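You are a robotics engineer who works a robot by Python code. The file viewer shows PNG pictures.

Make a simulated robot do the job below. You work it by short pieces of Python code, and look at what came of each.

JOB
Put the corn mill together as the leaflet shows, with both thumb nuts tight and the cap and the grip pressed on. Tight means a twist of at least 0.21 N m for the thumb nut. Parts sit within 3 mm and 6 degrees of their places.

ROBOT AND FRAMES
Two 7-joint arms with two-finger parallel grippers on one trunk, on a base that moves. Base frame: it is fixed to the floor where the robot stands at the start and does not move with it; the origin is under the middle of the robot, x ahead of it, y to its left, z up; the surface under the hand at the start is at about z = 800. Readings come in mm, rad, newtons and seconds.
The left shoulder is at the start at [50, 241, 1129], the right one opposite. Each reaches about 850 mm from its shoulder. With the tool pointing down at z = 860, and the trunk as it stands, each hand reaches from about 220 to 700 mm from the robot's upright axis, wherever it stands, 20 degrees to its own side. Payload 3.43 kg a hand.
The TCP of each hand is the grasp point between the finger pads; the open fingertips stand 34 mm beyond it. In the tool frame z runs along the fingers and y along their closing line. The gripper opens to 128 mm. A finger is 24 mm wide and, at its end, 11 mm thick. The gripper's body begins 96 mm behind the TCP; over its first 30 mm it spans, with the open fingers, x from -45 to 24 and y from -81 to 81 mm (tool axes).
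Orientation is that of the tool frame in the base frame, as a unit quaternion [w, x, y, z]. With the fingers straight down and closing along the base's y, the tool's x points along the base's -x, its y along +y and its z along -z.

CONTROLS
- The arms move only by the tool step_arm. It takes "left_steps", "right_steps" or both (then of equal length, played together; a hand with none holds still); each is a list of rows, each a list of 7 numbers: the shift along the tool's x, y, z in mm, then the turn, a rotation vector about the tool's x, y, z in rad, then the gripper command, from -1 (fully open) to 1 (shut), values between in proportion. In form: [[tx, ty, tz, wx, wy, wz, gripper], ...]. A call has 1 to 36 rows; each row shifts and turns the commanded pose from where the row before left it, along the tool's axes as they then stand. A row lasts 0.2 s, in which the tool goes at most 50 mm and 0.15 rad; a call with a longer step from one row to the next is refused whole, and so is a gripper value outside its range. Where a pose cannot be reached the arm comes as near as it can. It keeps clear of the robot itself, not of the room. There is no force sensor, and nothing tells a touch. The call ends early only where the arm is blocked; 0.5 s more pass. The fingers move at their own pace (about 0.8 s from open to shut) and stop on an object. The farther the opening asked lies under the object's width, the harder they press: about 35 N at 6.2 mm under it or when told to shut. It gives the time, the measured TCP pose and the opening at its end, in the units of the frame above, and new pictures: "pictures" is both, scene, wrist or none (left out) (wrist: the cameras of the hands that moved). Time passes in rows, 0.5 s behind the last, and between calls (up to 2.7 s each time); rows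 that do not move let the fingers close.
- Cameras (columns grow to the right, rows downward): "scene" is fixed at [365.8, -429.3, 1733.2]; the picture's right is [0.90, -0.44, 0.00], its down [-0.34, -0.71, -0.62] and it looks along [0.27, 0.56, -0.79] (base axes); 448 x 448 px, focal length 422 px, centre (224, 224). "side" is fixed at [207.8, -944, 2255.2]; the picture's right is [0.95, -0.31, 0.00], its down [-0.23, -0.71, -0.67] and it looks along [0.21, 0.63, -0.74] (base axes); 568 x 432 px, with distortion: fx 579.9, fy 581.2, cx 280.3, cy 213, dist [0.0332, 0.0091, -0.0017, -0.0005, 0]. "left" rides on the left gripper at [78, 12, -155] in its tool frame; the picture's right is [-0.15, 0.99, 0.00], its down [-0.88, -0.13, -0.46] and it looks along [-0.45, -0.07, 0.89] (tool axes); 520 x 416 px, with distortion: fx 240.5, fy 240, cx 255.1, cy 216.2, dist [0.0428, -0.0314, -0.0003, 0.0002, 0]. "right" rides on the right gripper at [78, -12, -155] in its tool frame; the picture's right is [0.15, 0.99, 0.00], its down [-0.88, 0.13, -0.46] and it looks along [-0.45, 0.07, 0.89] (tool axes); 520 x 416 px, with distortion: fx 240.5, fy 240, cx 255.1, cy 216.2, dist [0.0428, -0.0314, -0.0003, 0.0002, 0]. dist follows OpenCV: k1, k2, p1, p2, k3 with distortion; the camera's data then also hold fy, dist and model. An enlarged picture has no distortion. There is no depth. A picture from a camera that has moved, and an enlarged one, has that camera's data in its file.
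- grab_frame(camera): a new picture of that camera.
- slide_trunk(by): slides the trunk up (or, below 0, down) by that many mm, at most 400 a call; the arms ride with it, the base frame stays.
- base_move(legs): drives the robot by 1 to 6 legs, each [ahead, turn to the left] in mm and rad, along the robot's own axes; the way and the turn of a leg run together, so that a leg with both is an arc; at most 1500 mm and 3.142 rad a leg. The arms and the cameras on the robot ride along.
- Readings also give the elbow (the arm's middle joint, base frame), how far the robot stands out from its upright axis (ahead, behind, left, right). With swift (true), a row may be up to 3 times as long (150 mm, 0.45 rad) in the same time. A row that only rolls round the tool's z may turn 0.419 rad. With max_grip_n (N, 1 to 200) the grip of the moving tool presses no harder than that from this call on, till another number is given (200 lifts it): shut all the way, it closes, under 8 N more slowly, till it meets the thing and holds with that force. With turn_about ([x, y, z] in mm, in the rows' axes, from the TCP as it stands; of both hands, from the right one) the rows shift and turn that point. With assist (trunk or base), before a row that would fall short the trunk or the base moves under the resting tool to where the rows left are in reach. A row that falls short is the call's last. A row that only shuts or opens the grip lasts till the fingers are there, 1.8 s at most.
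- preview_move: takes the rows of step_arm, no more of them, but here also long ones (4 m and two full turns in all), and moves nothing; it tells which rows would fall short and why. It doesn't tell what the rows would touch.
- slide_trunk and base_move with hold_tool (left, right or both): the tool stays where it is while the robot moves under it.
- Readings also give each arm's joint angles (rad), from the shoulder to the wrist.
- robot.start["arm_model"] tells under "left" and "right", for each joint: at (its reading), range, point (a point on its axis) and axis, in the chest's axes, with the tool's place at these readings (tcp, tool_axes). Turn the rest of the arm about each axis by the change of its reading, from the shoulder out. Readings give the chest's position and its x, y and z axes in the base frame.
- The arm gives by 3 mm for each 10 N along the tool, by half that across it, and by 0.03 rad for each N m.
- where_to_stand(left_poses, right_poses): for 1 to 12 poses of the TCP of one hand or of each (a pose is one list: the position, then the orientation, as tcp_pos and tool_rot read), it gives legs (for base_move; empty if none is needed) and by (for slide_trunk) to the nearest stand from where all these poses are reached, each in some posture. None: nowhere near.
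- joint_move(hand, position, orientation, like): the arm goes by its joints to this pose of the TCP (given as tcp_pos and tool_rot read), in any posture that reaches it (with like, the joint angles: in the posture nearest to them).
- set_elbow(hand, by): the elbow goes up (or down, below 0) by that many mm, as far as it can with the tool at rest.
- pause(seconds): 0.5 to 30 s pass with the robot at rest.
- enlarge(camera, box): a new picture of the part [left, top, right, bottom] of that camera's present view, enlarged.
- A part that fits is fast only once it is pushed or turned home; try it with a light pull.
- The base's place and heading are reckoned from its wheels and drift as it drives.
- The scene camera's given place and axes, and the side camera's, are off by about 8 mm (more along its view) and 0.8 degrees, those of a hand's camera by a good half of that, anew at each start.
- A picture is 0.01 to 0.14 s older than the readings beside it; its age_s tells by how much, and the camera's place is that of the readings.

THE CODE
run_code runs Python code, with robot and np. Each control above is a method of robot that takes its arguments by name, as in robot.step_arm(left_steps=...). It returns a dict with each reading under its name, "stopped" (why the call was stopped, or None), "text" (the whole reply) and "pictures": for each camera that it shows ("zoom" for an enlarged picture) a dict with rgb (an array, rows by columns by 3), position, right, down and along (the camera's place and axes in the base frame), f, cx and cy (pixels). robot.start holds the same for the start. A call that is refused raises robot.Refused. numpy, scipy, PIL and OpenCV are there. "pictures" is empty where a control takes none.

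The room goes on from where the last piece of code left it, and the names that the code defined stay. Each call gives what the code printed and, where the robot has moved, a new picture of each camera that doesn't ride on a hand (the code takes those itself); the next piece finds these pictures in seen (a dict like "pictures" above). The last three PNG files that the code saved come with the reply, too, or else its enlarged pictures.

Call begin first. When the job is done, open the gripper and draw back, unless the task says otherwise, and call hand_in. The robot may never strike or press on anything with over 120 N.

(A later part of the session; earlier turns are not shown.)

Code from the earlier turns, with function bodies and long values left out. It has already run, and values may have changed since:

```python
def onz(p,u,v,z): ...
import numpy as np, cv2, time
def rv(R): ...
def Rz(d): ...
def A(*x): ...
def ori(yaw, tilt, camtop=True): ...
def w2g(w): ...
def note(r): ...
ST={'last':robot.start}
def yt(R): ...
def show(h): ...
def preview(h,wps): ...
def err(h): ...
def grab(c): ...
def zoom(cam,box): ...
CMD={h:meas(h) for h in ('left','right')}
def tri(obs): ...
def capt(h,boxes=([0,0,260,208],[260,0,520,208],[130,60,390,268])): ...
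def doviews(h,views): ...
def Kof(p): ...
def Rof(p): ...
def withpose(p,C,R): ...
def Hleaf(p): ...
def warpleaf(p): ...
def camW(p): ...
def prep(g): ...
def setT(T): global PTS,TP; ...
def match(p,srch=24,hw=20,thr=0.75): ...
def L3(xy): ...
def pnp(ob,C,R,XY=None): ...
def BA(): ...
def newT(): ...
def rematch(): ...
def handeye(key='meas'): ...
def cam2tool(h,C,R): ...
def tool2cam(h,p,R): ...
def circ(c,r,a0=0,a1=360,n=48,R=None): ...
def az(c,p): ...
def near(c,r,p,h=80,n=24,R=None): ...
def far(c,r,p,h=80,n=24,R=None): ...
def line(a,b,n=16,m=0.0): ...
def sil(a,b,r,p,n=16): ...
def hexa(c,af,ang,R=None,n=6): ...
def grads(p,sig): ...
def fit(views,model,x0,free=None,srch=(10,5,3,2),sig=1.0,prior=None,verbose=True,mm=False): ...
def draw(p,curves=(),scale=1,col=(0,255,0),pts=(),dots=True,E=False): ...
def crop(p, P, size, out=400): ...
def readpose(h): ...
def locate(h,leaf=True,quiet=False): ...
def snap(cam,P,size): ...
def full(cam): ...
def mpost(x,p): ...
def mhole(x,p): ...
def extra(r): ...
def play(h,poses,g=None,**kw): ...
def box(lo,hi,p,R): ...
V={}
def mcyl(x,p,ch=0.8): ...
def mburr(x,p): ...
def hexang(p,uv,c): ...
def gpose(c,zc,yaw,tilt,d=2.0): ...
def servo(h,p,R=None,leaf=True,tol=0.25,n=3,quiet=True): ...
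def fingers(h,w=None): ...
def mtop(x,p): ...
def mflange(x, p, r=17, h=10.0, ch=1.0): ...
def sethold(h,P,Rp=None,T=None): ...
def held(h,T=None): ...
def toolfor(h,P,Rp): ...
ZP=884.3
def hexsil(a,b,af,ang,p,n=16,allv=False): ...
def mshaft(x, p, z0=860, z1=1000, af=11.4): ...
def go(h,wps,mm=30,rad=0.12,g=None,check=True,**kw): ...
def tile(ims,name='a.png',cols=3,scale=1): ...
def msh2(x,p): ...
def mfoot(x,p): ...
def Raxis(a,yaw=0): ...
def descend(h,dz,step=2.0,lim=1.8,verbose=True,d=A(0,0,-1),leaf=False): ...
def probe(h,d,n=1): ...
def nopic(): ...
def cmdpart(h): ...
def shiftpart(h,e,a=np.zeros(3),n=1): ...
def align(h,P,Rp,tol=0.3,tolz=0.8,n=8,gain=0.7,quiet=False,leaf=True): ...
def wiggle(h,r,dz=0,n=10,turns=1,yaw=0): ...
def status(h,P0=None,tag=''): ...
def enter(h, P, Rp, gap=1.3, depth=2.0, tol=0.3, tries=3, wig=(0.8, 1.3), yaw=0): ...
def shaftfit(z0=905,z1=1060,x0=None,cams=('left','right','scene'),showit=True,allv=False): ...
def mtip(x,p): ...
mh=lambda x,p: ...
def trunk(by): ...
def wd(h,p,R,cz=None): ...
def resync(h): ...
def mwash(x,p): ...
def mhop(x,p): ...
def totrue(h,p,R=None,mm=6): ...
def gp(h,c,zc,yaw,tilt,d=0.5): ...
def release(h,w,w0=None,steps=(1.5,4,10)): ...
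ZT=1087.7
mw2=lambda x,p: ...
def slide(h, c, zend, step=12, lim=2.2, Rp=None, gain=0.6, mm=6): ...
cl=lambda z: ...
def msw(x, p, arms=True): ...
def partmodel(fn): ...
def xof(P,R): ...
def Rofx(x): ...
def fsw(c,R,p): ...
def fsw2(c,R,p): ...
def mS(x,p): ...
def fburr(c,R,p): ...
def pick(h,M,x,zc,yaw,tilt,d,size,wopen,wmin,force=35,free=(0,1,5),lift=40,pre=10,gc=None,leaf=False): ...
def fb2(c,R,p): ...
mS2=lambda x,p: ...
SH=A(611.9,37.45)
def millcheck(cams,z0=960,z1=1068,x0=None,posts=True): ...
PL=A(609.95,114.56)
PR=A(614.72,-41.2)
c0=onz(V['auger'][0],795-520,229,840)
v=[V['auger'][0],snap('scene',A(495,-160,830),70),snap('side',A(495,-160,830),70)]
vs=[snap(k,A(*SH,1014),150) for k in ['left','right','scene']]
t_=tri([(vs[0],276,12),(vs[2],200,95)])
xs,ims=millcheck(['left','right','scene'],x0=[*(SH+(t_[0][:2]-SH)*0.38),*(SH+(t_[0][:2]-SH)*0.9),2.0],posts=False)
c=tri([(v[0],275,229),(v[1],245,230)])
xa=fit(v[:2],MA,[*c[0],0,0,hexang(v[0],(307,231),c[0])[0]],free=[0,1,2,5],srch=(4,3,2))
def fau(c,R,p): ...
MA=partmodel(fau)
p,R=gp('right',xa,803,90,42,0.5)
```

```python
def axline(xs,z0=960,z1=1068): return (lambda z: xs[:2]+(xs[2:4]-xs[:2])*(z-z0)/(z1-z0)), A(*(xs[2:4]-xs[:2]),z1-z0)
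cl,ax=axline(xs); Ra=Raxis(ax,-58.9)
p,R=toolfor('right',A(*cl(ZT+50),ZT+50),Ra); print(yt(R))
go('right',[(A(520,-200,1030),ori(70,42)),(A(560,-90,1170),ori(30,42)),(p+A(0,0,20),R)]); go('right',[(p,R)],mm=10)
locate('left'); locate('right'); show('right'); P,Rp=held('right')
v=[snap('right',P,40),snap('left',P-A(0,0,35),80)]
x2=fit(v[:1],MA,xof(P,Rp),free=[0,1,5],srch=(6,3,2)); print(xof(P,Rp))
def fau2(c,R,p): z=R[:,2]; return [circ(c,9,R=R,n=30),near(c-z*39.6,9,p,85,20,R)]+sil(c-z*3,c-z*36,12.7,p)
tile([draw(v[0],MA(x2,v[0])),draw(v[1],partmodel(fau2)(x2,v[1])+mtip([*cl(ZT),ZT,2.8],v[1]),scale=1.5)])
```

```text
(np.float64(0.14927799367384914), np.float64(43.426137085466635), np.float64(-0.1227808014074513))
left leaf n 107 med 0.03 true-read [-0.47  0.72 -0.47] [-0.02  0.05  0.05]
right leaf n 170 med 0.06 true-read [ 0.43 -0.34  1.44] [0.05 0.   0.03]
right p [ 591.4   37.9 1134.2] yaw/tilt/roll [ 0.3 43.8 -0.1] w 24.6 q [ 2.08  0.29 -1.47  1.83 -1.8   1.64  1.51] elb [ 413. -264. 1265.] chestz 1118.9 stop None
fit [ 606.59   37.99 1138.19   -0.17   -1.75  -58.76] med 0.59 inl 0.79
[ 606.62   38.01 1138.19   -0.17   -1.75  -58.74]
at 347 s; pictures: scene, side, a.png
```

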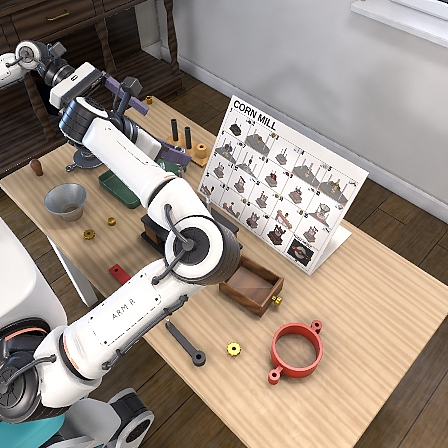

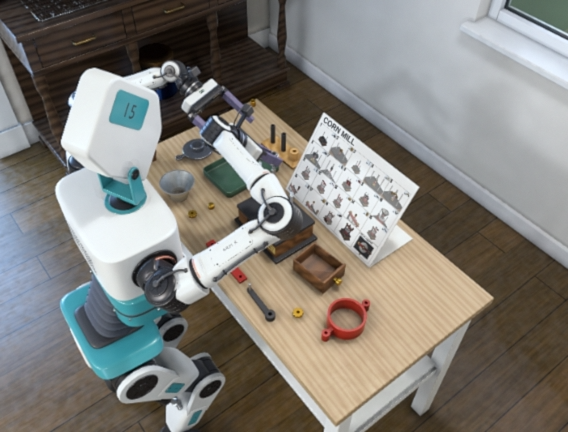

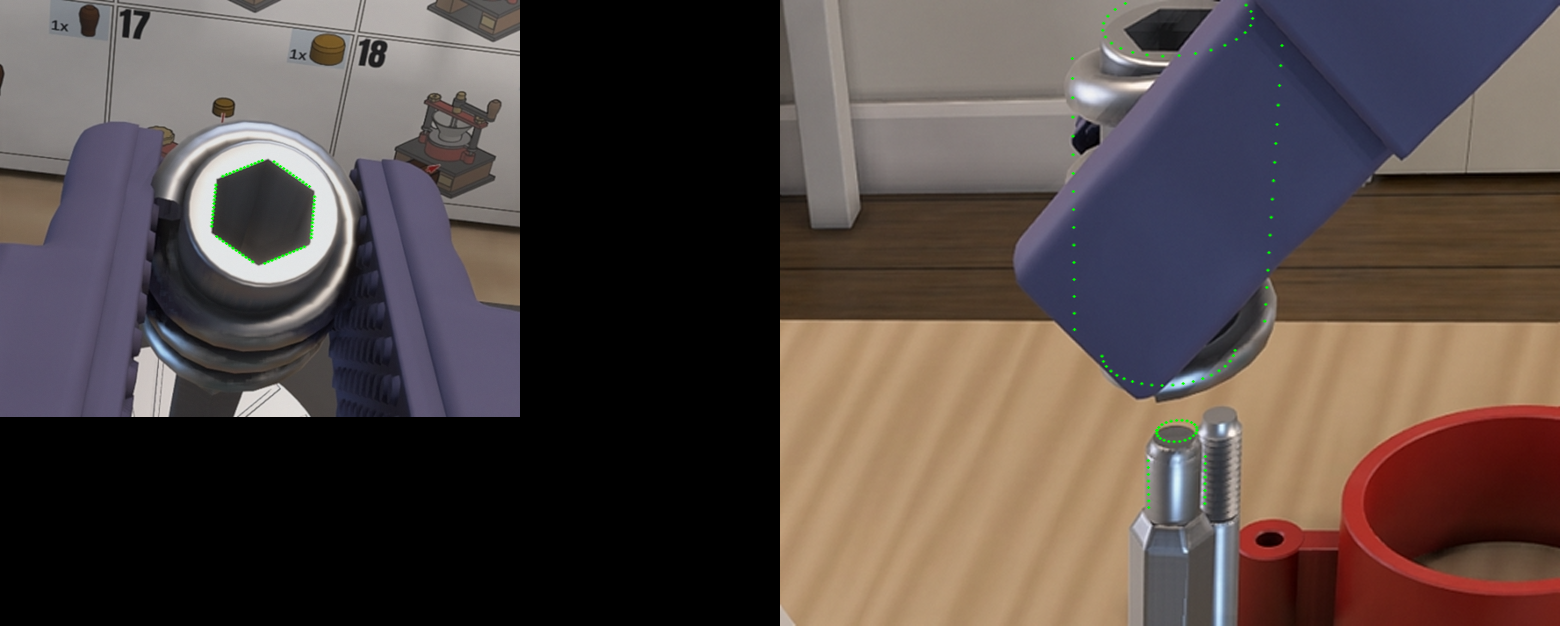

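```python
cl2=lambda z: cl(z)+A(0.25,0)
align('right',A(*cl2(ZT+42),ZT+42),Ra,tol=0.5)
ok=slide('right',cl2,1117,step=4,Rp=Ra,lim=1.8)
ok=ok and slide('right',cl2,1098,step=2.5,Rp=Ra,lim=1.8)
P,Rp=held('right'); locate('left',quiet=True)
v=[snap('right',P,40),snap('left',P-A(0,0,25),80)]
tile([draw(v[0],MA(xof(P,Rp),v[0])),draw(v[1],partmodel(fau2)(xof(P,Rp),v[1]))])
```

```text
align [[-0.9, 0.6, -8.5], [-0.5, 0.1, -0.5]] [-0.01  0.29 -0.22]
slide True [[0.6, -0.0, 1126.1, -0.1], [0.4, -0.3, 1122.5, 0.4], [-0.1, 0.1, 1118.5, 0.4], [0.5, 0.1, 1116.8, 0.2]]
slide True [[0.2, 0.2, 1114.3, -0.0], [0.2, 0.2, 1112.0, 0.2], [-0.5, -0.6, 1108.6, -0.6], [-0.5, -0.6, 1106.4, -0.4], [0.5, 0.2, 1104.0, -0.3], [-0.3, 1.0, 1101.6, -0.2], [0.5, 0.4, 1099.3, -0.0], [-0.1, -0.1, 1098.1, 0.1]]
at 354 s; pictures: scene, side, a.png
```

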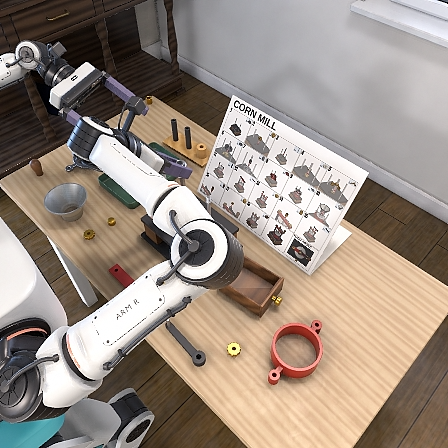

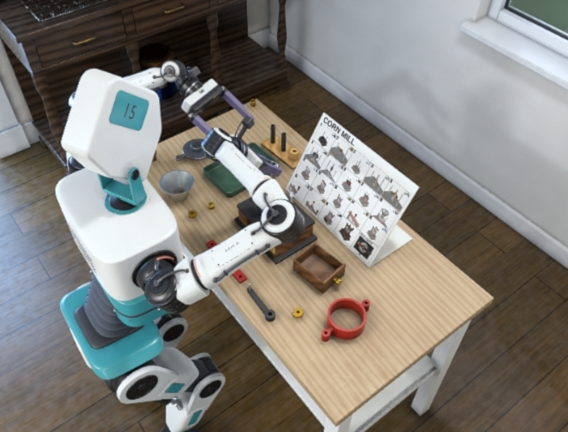

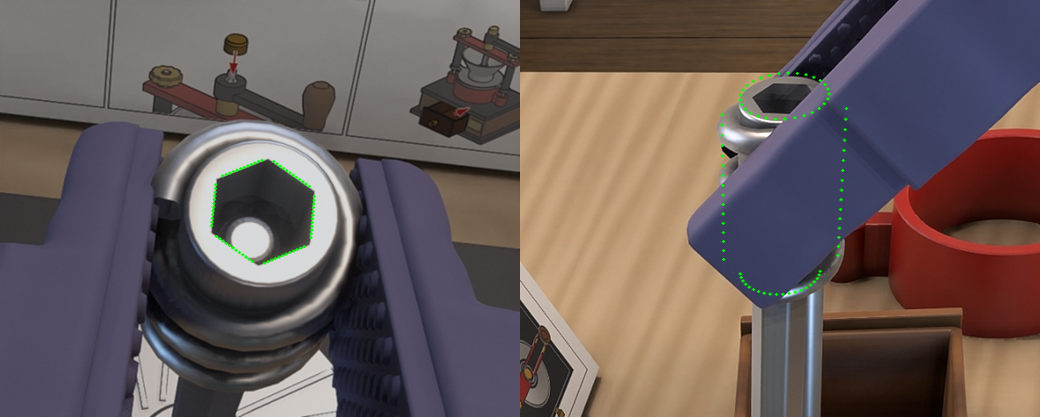

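```python
ok=slide('right',cl2,1075,step=12,Rp=Ra)
assert ok
Ra=Rz(-58.2); P,Rp=held('right'); shiftpart('right',A(*(SH-P[:2]),0),rv(Ra@Rp.T),n=4)
p,R=toolfor('right',A(*SH,974),Ra); t=preview('right',[(p,R)])['text']; print(t); assert 'every' in t
ok=slide('right',SH,981,step=20,Rp=Ra,mm=8)
ok=ok and slide('right',SH,972,step=1.5,Rp=Ra,lim=1.6)
P,Rp=held('right'); locate('left',quiet=True); show('right')
v=[snap('right',P,60),snap('left',P-A(0,0,25),80)]
tile([draw(v[0],MA(xof(P,Rp),v[0])),draw(v[1],partmodel(fau2)(xof(P,Rp),v[1]))])
```

```text
slide True [[-0.3, -1.0, 1085.4, -0.7], [-0.7, 0.7, 1075.9, 0.2], [-0.6, 0.7, 1074.8, 0.0]]
every row is in reach
slide True [[0.8, 0.0, 1054.9, 0.4], [0.8, 0.1, 1035.5, 1.0], [0.3, -0.4, 1014.3, -0.3], [0.2, -0.3, 993.9, -0.6], [-0.9, -0.2, 980.9, -0.7]]
slide False [[0.1, 0.3, 979.7, 0.3], [0.1, 0.4, 978.6, 0.7], [-0.2, -0.3, 977.8, 1.4], [-0.2, -0.2, 977.8, 2.9]]
right p [596.1  36.9 975.9] yaw/tilt/roll [ 1.2 42.1 -0.2] w 24.6 q [ 1.83  0.3  -1.72  1.99 -2.1   1.49  1.73] elb [ 440. -265. 1195.] chestz 1118.7 stop None
at 363 s; pictures: scene, side, a.png
```

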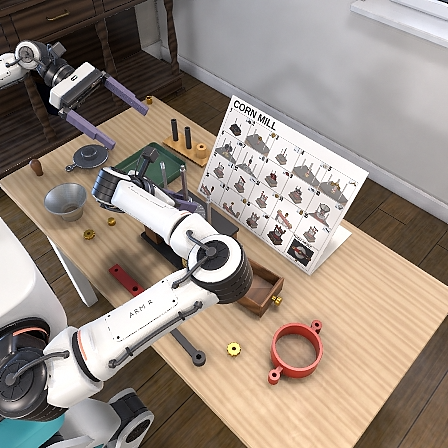

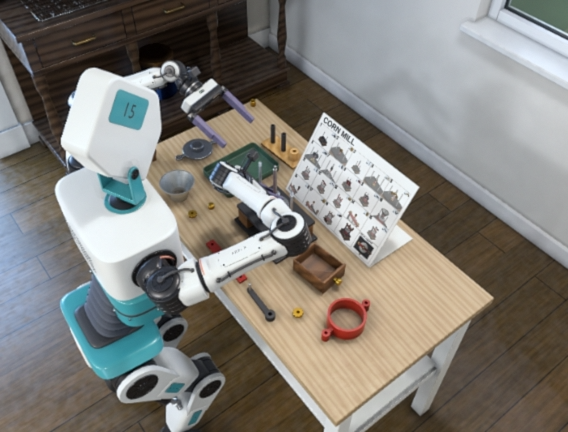

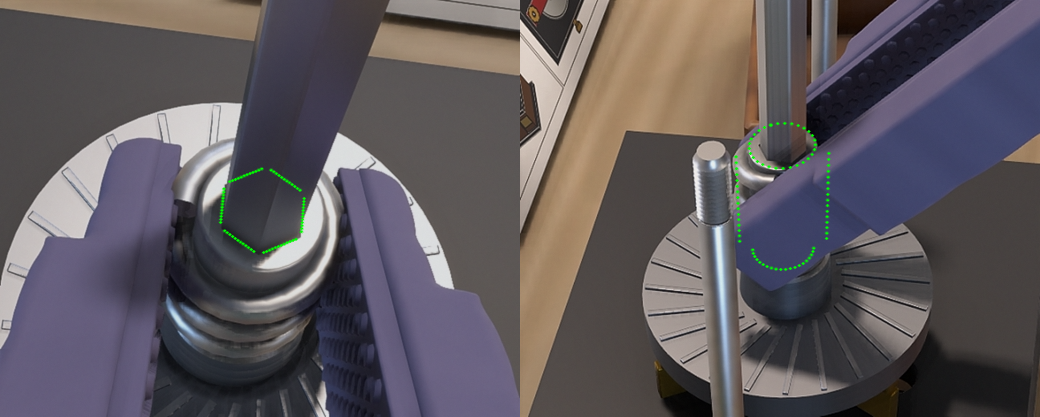

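```python
shiftpart('right',A(0,0,2)); release('right',44)
p,R=CMD['right']; go('right',[(p-R[:,2]*25+A(0,0,5),None),(p-R[:,2]*70+A(0,0,30),None)],mm=12)
go('right',[(A(530,-60,1130),None),(A(560,-250,1100),ori(0,30)),(A(590,-365,960),ori(0,27))],g=-1); locate('right',leaf=False); show('right')
V['ring2']=[snap('right',A(582,-365,830),200),V['ring'][0],snap('side',A(582,-365,830),150)]
tile([q['rgb'] for q in V['ring2']]+[snap('scene',A(*SH,940),70)['rgb']],cols=4,scale=0.85)
```

```text
right p [ 591.1 -364.5  959.6] yaw/tilt/roll [ 0.2 27.1  0.2] w 127.9 q [ 1.69  1.42 -1.53  1.93 -1.74  1.3   0.52] elb [ 217. -494. 1126.] chestz 1117.7 stop None
at 374 s; pictures: scene, side, a.png
```

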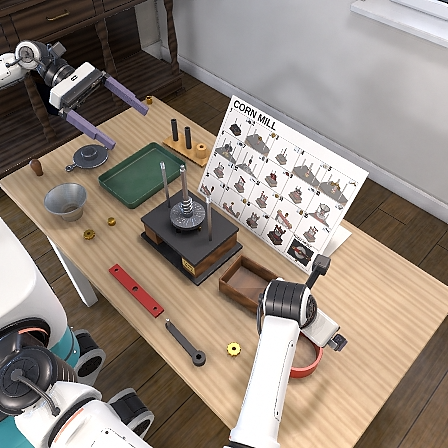

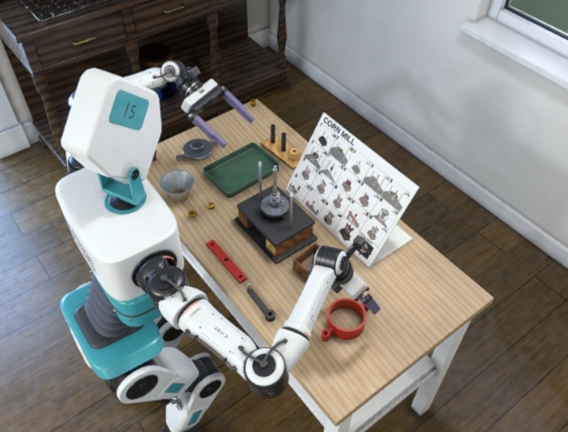

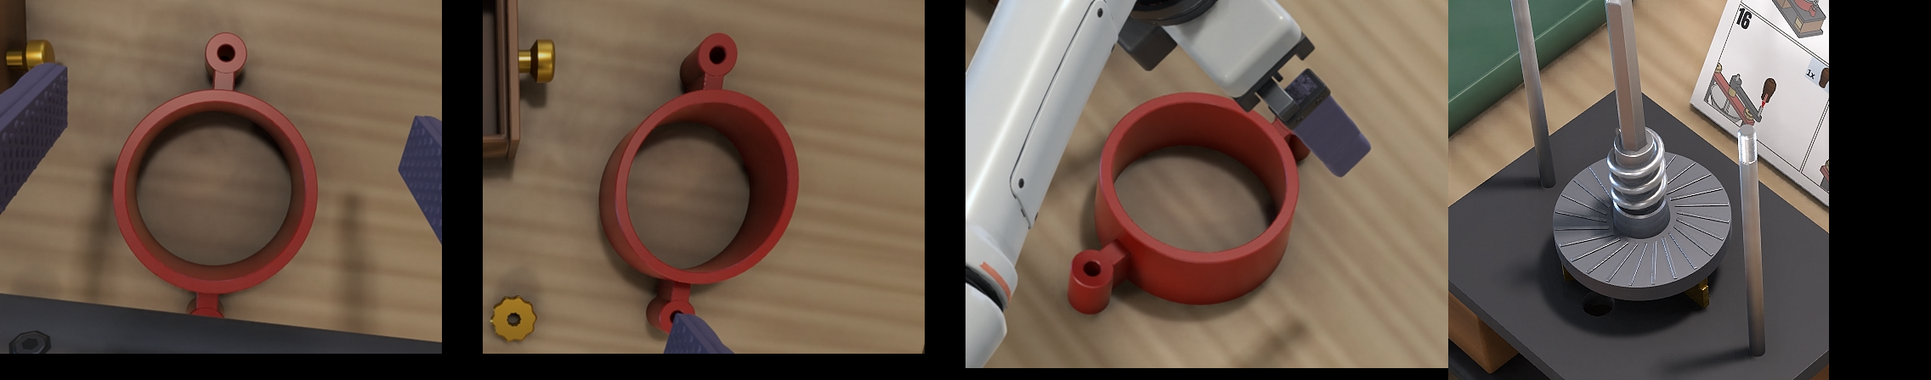

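```python
k=1/0.85; v=V['ring2']
e1=tri([(v[0],226*k,52*k),(v[1],(717-483)*k,55*k)]); c=tri([(v[0],215*k,191*k),(v[1],(706-483)*k,187*k),(v[2],(1199-966)*k,180*k)]); e2=onz(v[2],(1092-966)*k,268*k,e1[0][2]); print(e1,c,e2)
def mring(x,p):
    # x,y,ztop,ro,ri,ang,ear z,ear dist,ear r,hole r,zbot
    c=x[:3]; o=[circ(c,x[3],n=60),circ(c,x[4],n=60),far([x[0],x[1],x[10]],x[4],p,60)]
    for s in(1,-1):
        e=A(x[0],x[1],x[6])+s*x[7]*A(np.cos(np.radians(x[5])),np.sin(np.radians(x[5])),0); o+=[circ(e,x[8],n=24),circ(e,x[9],n=20)]
    return o
xr=fit(v,mring,[*c[0],57,51,0,e1[0][2],78,12,4.8,800],srch=(6,4,2))
tile([draw(q,mring(xr,q)) for q in v],scale=1.15)
```

```text
(array([ 653.63, -357.79,  829.61]), array([0.43, 0.43])) (array([ 576.24, -362.19,  842.43]), array([1.29, 2.15, 1.03])) [ 497.76 -365.94  829.61]
fit [ 575.34 -362.27  846.57   54.68   48.1    -1.15  829.34   78.06   10.09    6.15  801.18] med 0.45 inl 0.77
at 374 s; pictures: a.png
```

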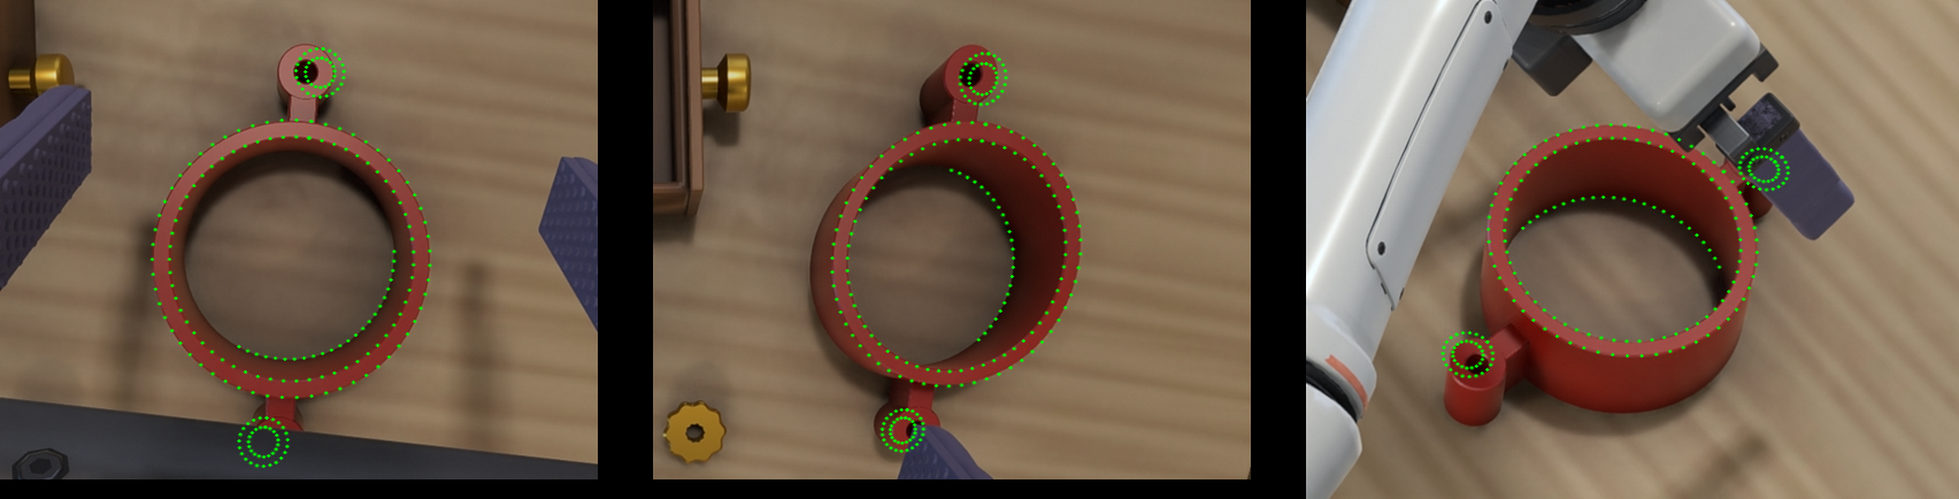

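```python
xr[5]=3.2; xr[6]=829.8; xr[8]=11; xr[9]=4.7
xr=fit(v,mring,xr,srch=(4,3,2))
def fring(c,R,p):
    o=[circ(c,xr[3],n=60,R=R),circ(c,xr[4],n=60,R=R)]
    for s in(1,-1):
        e=c+R@A(s*78,0,xr[6]-xr[2]); o+=[circ(e,xr[8],n=24,R=R),circ(e,xr[9],n=20,R=R)]
    return o
MR=partmodel(fring); xri=A(*xr[:3],0,0,xr[5])
p,R=gp('right',xri,832.5,xr[5]-90,42,0.5)
print(preview('right',[(p+A(0,0,80),ori(-45,35)),(p+A(0,0,60),R),(p,R)])['text'])
go('right',[(p+A(0,0,80),ori(-45,35)),(p+A(0,0,45),R)]); show('right'); locate('right',leaf=False)
v=[snap('right',xr[:3],190),snap('scene',xr[:3],190),snap('side',xr[:3],190)]
x0=fit(v[:1],MR,xri,free=[0,1,5],srch=(6,3,2))
tile([draw(q,MR(x0,q)) for q in v],scale=1.15)
```

```text
fit [ 575.32 -362.24  846.59   54.68   48.1     3.16  829.9    77.55   11.25    4.87  801.19] med 0.45 inl 0.77
every row is in reach
right p [ 574.7 -347.6  910.9] yaw/tilt/roll [-86.7  42.2  -0.2] w 127.9 q [ 1.71  0.84 -1.87  1.77 -2.01  1.92  2.38] elb [ 367. -407. 1146.] chestz 1122.4 stop None
fit [ 575.32 -362.03  846.59    0.      0.      3.31] med 0.48 inl 0.78
at 378 s; pictures: scene, side, a.png
```

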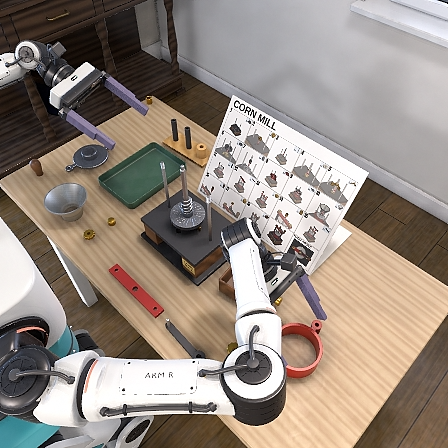

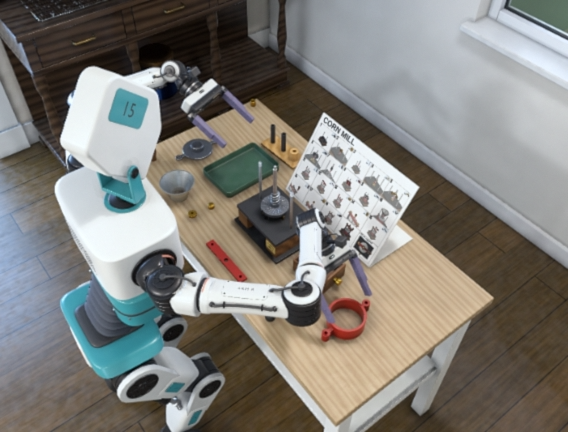

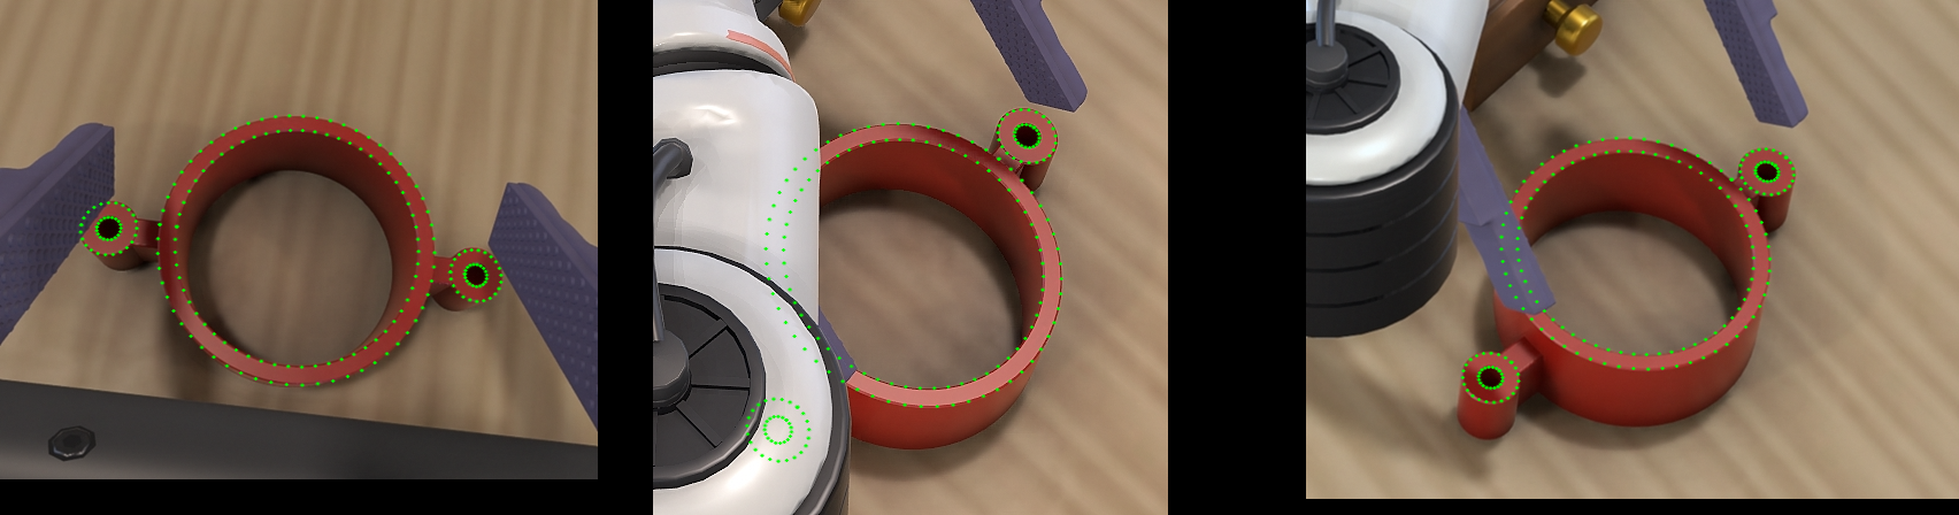

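```python
x2=pick('right',MR,x0,832.5,x0[5]-90,42,0.5,190,128,100,pre=18,force=60)
P,Rp=held('right')
v=[snap('scene',P,190),snap('side',P,190)]
tile(ST['ims'][1:]+[draw(q,MR(x2,q)) for q in v],cols=4,scale=0.9)
```

```text
fit [ 575.5  -362.52  846.59    0.      0.      3.46] med 0.45 inl 0.79
at grasp [0.31 0.01 0.37]
fit [ 576.02 -362.27  846.59    0.      0.      3.15] med 0.59 inl 0.70
width 109.3
fit [ 576.   -362.38  846.59    0.      0.      2.71] med 0.46 inl 0.72
fit [ 575.76 -361.59  884.74    0.27    0.08    2.58] med 0.45 inl 0.77
slip [-0.02  0.1   0.    0.    0.   -0.09] hold [-2.37 -0.79 24.03] w 109.3
at 384 s; pictures: scene, side, a.png
```

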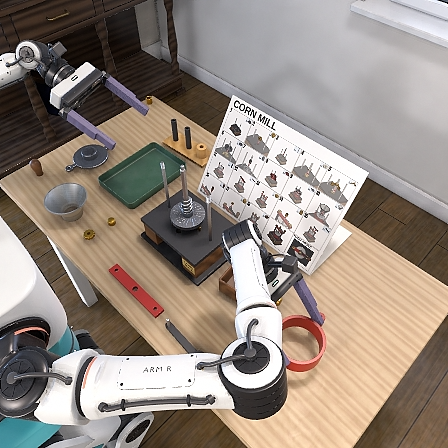

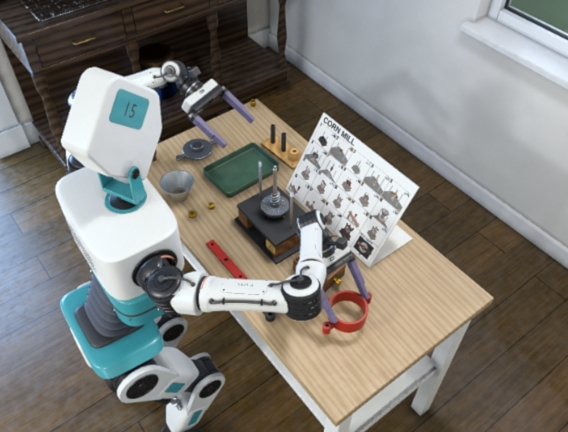

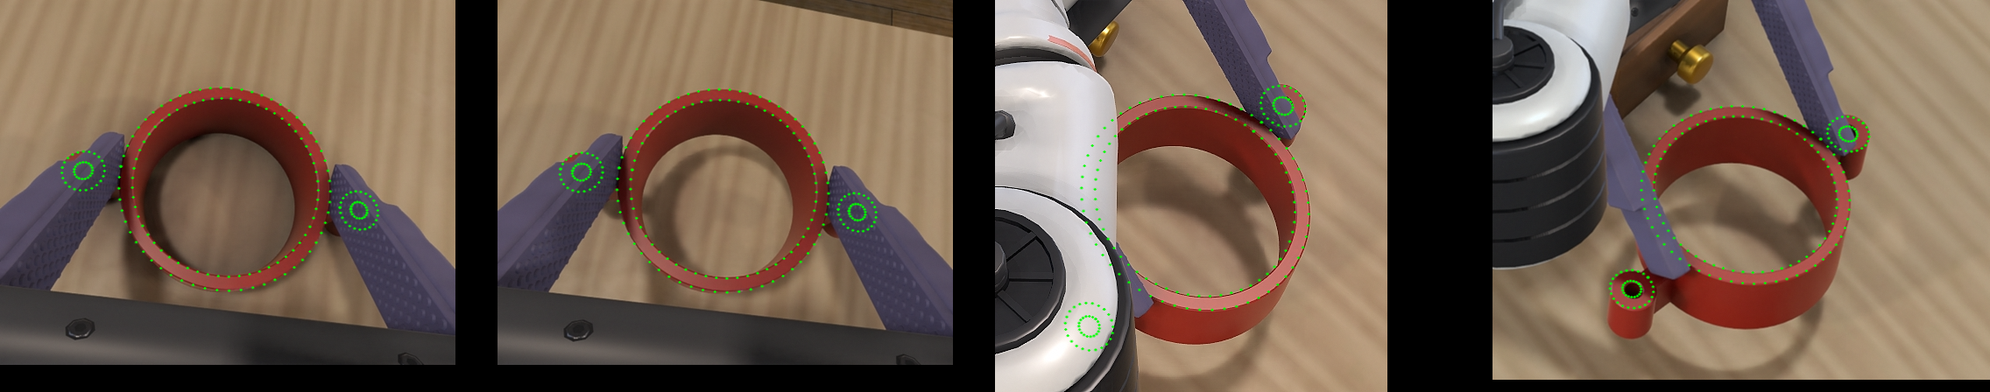

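```python
PC=(PL+PR)/2; MY=np.degrees(np.arctan2(*(PL-PR)[::-1]))-90; print(PC,MY)
Rr=Rz(90+MY)
wps=[toolfor('right',A(590,-360,1000),Rz(40)),toolfor('right',A(600,-300,1150),Rz(90)),toolfor('right',A(*PC,1160),Rr),toolfor('right',A(*PC,1146),Rr)]
go('right',wps,mm=25); show('right')
r=note(robot.set_elbow(hand='right',by=-130)); print(extra(r)); show('right')
locate('left'); locate('right'); P,Rp=held('right')
v=[snap('right',P,150),snap('left',P+A(0,50,-30),110),snap('scene',P-A(0,0,25),190)]
tile([draw(q,MR(xof(P,Rp),q)) for q in v],scale=1.2)
```

```text
[612.34  36.68] 1.754079863806254
right p [ 600.5   35.7 1164. ] yaw/tilt/roll [ 2.4 41.9  0.2] w 109.3 q [ 2.3   0.3  -1.67  1.73 -1.58  1.45  1.4 ] elb [ 374. -262. 1324.] chestz 1121.2 stop None
[]
right p [ 600.4   35.5 1163.9] yaw/tilt/roll [ 2.3 41.7  0.2] w 109.3 q [ 1.77  0.19 -1.07  1.74 -2.06  1.97  1.27] elb [ 450. -232. 1194.] chestz 1123.8 stop None
left leaf n 107 med 0.03 true-read [-0.43  0.9  -1.3 ] [0.   0.12 0.04]
right leaf n 138 med 0.05 true-read [0.41 0.63 0.6 ] [-0.05  0.   -0.  ]
at 393 s; pictures: scene, side, a.png
```

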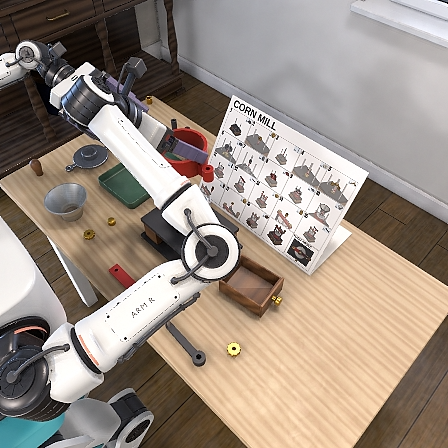

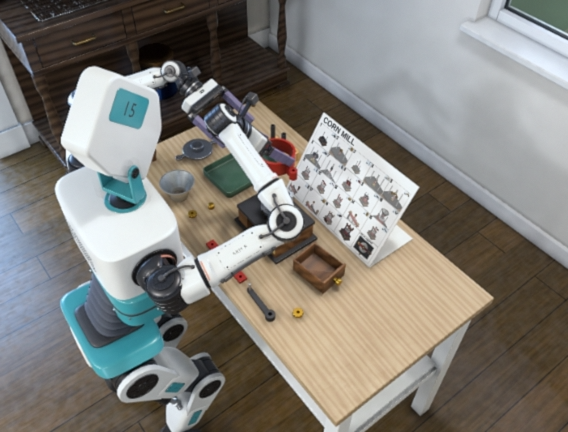

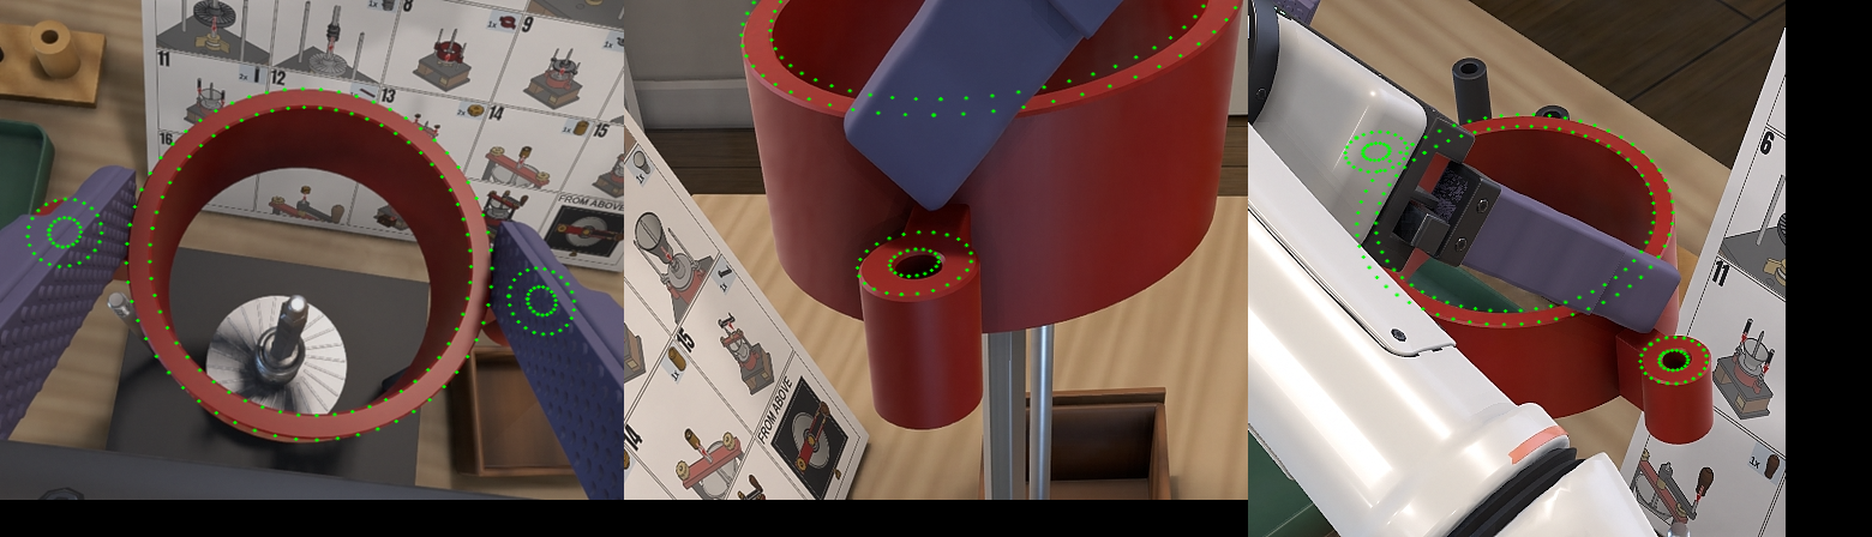

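```python
v=[snap('right',P,150),snap('left',P+A(0,50,-30),110),snap('scene',P+A(0,-78,-25),60),snap('left',P+A(0,78,-30),50)]
def mring2(x,p):
    c=x[:3]; R=Rofx(x); z=R[:,2]; ro,ri,re,rh,ze,H=x[6:12]
    def ear(s):
        e=c+R@A(s*77.9,0,-ze); return [circ(e,re-0.2,n=24,R=R),circ(e,rh,n=20,R=R),near(e-z*(H-ze),re,p,70,R=R)]+sil(e-z*2,e-z*(H-ze-2),re,p)
    if p is v[0]: return [circ(c,ro-0.2,30,150,n=24,R=R),circ(c,ro-0.2,210,330,n=24,R=R),circ(c,ri+0.2,n=60,R=R),far(c-z*H,ri,p,70,R=R)]
    if p is v[1]: return sil(c-z*3,c-z*(H-3),ro,p)+[circ(c-z*H,ro,-75,-25,R=R,n=16),circ(c-z*H,ro,30,80,R=R,n=16),circ(c,ro-0.2,-80,-25,R=R,n=16),circ(c,ro-0.2,50,90,R=R,n=16)]
    if p is v[2]: return ear(-1)
    return ear(1)
x2=fit(v,mring2,[*xof(P,Rp),55,48,11,4.8,16.7,46],srch=(8,5,3,2)); print(xof(P,Rp))
tile([draw(q,mring2(x2,q)) for q in v],cols=4,scale=0.9)
```

```text
fit [ 614.79   37.35 1144.67   -0.32   -0.08   92.32   54.99   48.41   11.99    4.62   17.11   45.74] med 0.29 inl 0.85
[ 614.69   37.38 1145.14   -0.14    0.05   91.65]
at 393 s; pictures: a.png
```

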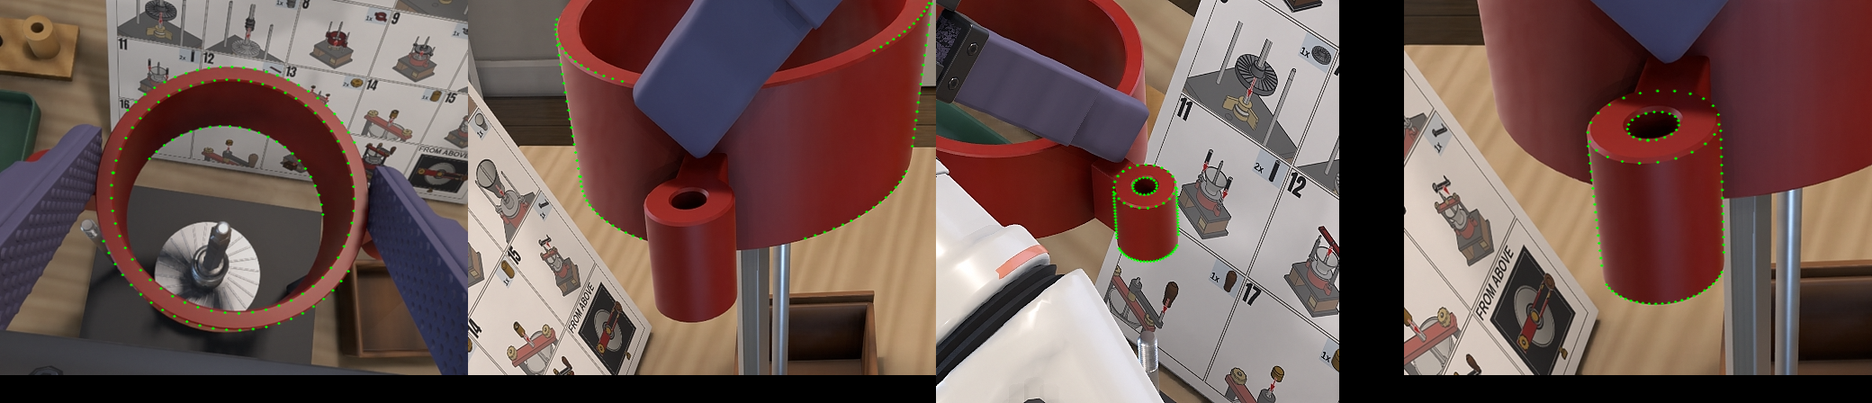

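```python
lib=r'''
def align(h,P,Rp,tol=0.3,tolz=0.8,n=8,gain=0.7,quiet=False,leaf=True,tola=0.008,toly=None):
    log=[]; toly=tola if toly is None else toly
    for i in range(n+1):
        locate(h,leaf,quiet=True); Pn,Rn=held(h); e=P-Pn; a=rv(Rp@Rn.T); log.append(e.round(1).tolist()+[round(float(np.degrees(a[2])),1)])
        if (np.linalg.norm(e[:2])<tol and abs(e[2])<tolz and np.linalg.norm(a)<tola and abs(a[2])<toly) or i==n: break
        assert np.linalg.norm(e)<15 and np.linalg.norm(a)<0.15,(e,a)
        k=1.0 if np.linalg.norm(e)>2 else gain
        shiftpart(h,e*k,a*(1.0 if np.linalg.norm(a)>0.01 else 0.6),n=2)
    if not quiet: print('align',log,np.degrees(a).round(2))
    return e
def enter(h,P,Rp,gap=1.3,depth=2.0,tol=0.3,tries=3,wig=(0.8,1.3),yaw=0,toly=None):
    for t in range(tries):
        align(h,P+A(0,0,gap),Rp,tol=tol,tolz=0.6,toly=toly)
        z=held(h)[0][2]-P[2]; shiftpart(h,A(0,0,-z-depth),n=2); Pn=status(h,P,'down')
        if Pn[2]<P[2]-depth*0.55: return True
        for r in wig:
            wiggle(h,r,yaw=yaw); Pn=status(h,P,'wig')
            if Pn[2]<P[2]-depth*0.55: return True
        shiftpart(h,A(0,0,gap+depth+0.5),n=2)
    return False
'''
open('lib13.py','w').write(lib); exec(lib)
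RG=x2.copy(); Rx_=Rofx(x2); sethold('right',x2[:3]-Rx_[:,2]*45.8,Rx_)
PC=A(612.27,36.6); MY=1.78; Rr=Rz(90+MY); ZPT=1046.4
P,Rp=held('right'); shiftpart('right',A(*(PC-P[:2]),ZPT+8-P[2]),rv(Rr@Rp.T),n=6)
ok=enter('right',A(*PC,ZPT),Rr,depth=2.5,tol=0.35,tries=2,toly=0.003,yaw=0.3); print(ok); show('right')
if ok: ok=slide('right',PC,ZPT-10,step=2.5,Rp=Rr,lim=1.8)
P,Rp=held('right'); locate('left',quiet=True)
tile([snap('left',P+A(0,78,10),60)['rgb'],snap('scene',P+A(0,-78,10),60)['rgb']])
```

```text
align [[0.5, -0.2, -7.2, -0.1], [0.0, 0.9, -0.1, -0.2], [0.6, 0.6, 0.5, -0.1], [-0.7, 0.1, 0.4, 0.3], [-0.4, 0.0, 0.3, 0.2], [1.1, -0.8, -0.6, 0.2], [-0.4, -0.7, -0.2, -0.3], [-0.0, 0.5, -0.3, -0.2], [-0.1, -0.1, -0.1, 0.3]] [-0.22 -0.41  0.26]
down part [ 0.43 -0.36 -2.24] true-cmd [ 2.   0.  -0.1] rot [ 0.1 -0.1 -0.1] w 109.3
True
right p [ 598.1   35.1 1108.8] yaw/tilt/roll [ 1.5 41.7 -0.5] w 109.3 q [ 1.86  0.29 -1.32  1.85 -1.94  1.75  1.44] elb [ 437. -263. 1215.] chestz 1117.9 stop None
slide True [[-0.1, -0.9, 1041.8, 0.2], [0.0, -0.0, 1038.6, -0.6], [-0.2, 0.6, 1037.5, 0.5], [-0.3, 0.6, 1036.5, 0.6]]
at 403 s; pictures: scene, side, a.png
```

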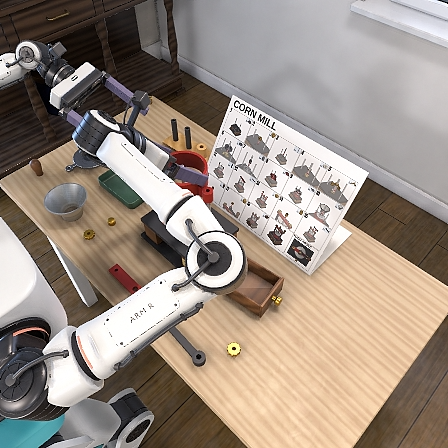

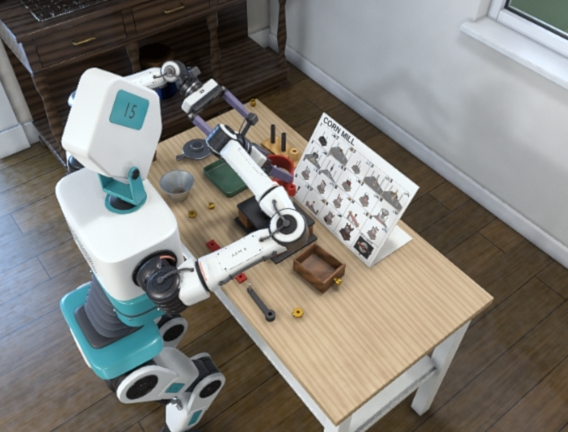

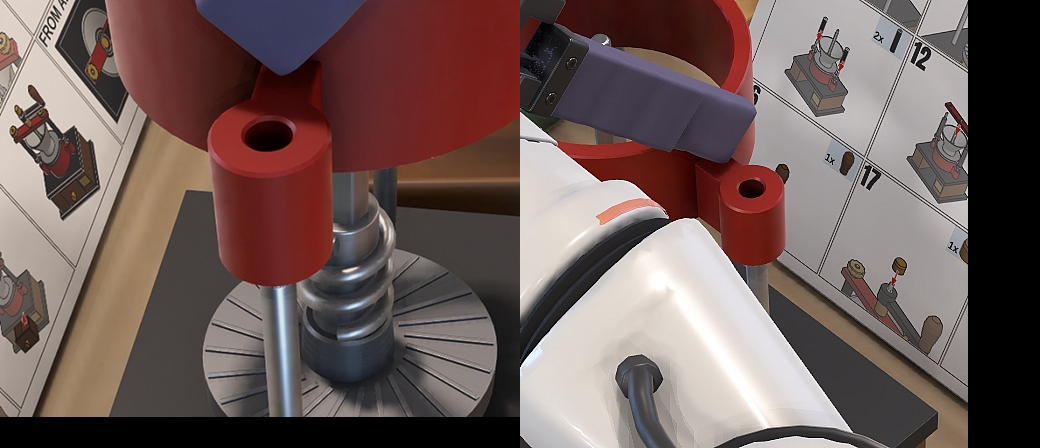

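```python
p,R=toolfor('right',A(*PC,ZP-2),Rr); t=preview('right',[(p,R)])['text']; print(t); assert 'every' in t
ok=slide('right',PC,1000,step=10,Rp=Rr,mm=6)
locate('left',quiet=True); im=snap('left',held('right')[0]+A(0,78,30),70)['rgb']
ok=ok and slide('right',PC,925,step=16,Rp=Rr,mm=8)
ok=ok and slide('right',PC,888,step=6,Rp=Rr,mm=6)
ok=ok and slide('right',PC,881,step=1.5,Rp=Rr,lim=1.6)
P,Rp=held('right'); locate('left',quiet=True); show('right')
tile([im,snap('left',P+A(0,30,20),130)['rgb'],snap('right',P+A(0,0,46),150)['rgb']])
```

```text
every row is in reach
slide True [[-0.0, 0.2, 1025.3, -1.2], [0.3, 0.0, 1016.4, -0.1], [0.1, -0.4, 1005.8, -0.7], [-0.2, 0.2, 1000.8, 0.2], [-0.5, -0.0, 999.3, -0.5]]
slide True [[0.2, -0.3, 982.2, -1.1], [0.3, -0.4, 966.2, -1.1], [-0.0, 0.2, 950.9, -0.3], [-0.0, 0.4, 934.6, -0.7], [0.0, -0.2, 925.4, -0.3]]
slide True [[-0.3, -0.3, 919.7, 0.3], [-0.1, 0.3, 913.4, 0.0], [0.2, 0.0, 907.6, 0.2], [0.0, -0.4, 901.9, 0.5], [0.5, 0.1, 896.4, 1.0], [0.0, -0.4, 889.2, -0.1], [0.3, 0.2, 888.4, 0.2]]
slide False [[-0.2, 0.5, 887.7, 0.9], [-0.3, -0.2, 886.5, 1.1], [-0.2, -0.1, 884.7, 0.9], [-0.2, 0.2, 884.6, 2.2]]
right p [597.9  36.  950.5] yaw/tilt/roll [ 1.8 41.9  0.1] w 109.3 q [ 1.62  0.32 -1.58  2.   -2.25  1.61  1.63] elb [ 450. -268. 1131.] chestz 1114.7 stop None
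at 416 s; pictures: scene, side, a.png
```

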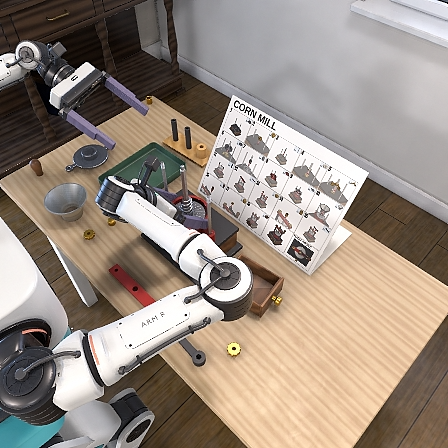

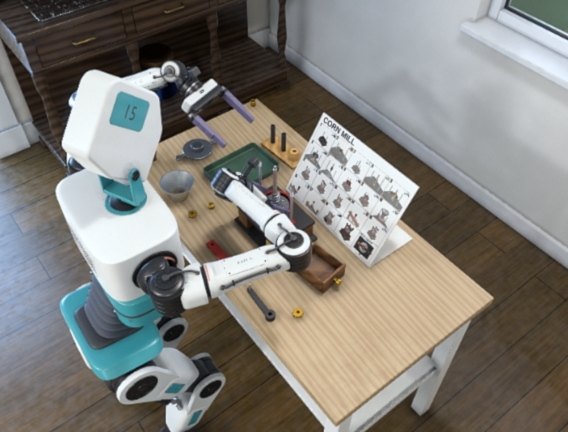

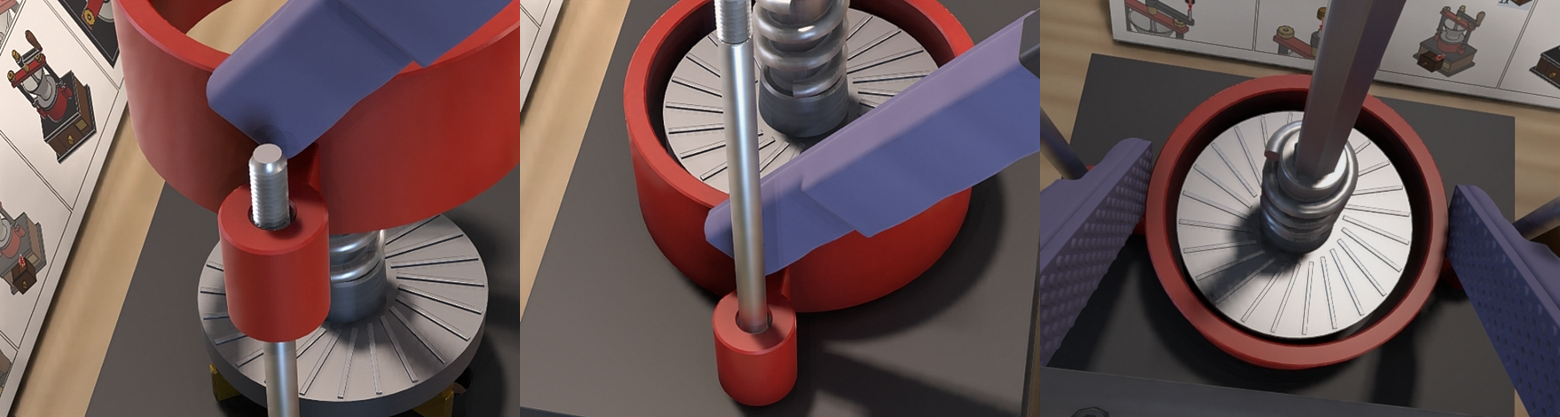

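```python
shiftpart('right',A(0,0,1.5)); play('right',[CMD['right']]*3,w2g(117)); print(ST['last']['right_width'])
p,R=CMD['right']; go('right',[(p-R[:,2]*30,None),(p-R[:,2]*75+A(-10,0,20),None)],mm=8)
go('right',[(A(520,-60,1130),None),(A(560,-200,1100),ori(60,60))],g=-1)
go('left',[(A(600,400,1080),ori(-60,45)),(A(598,520,960),ori(-87,30))],g=-1); locate('left',leaf=False); show('left')
V['up']=[snap('left',A(598,507,815),190),snap('scene',A(598,507,815),150),snap('side',A(598,507,815),150)]
tile([q['rgb'] for q in V['up']],scale=1.15)
```

```text
116.5
left p [598.  520.5 959.3] yaw/tilt/roll [-86.7  30.   -0. ] w 127.9 q [ 1.44  1.14 -1.18  0.98 -1.24  1.8  -1.57] elb [ 306.  569. 1109.] chestz 1119.0 stop None
at 429 s; pictures: scene, side, a.png
```

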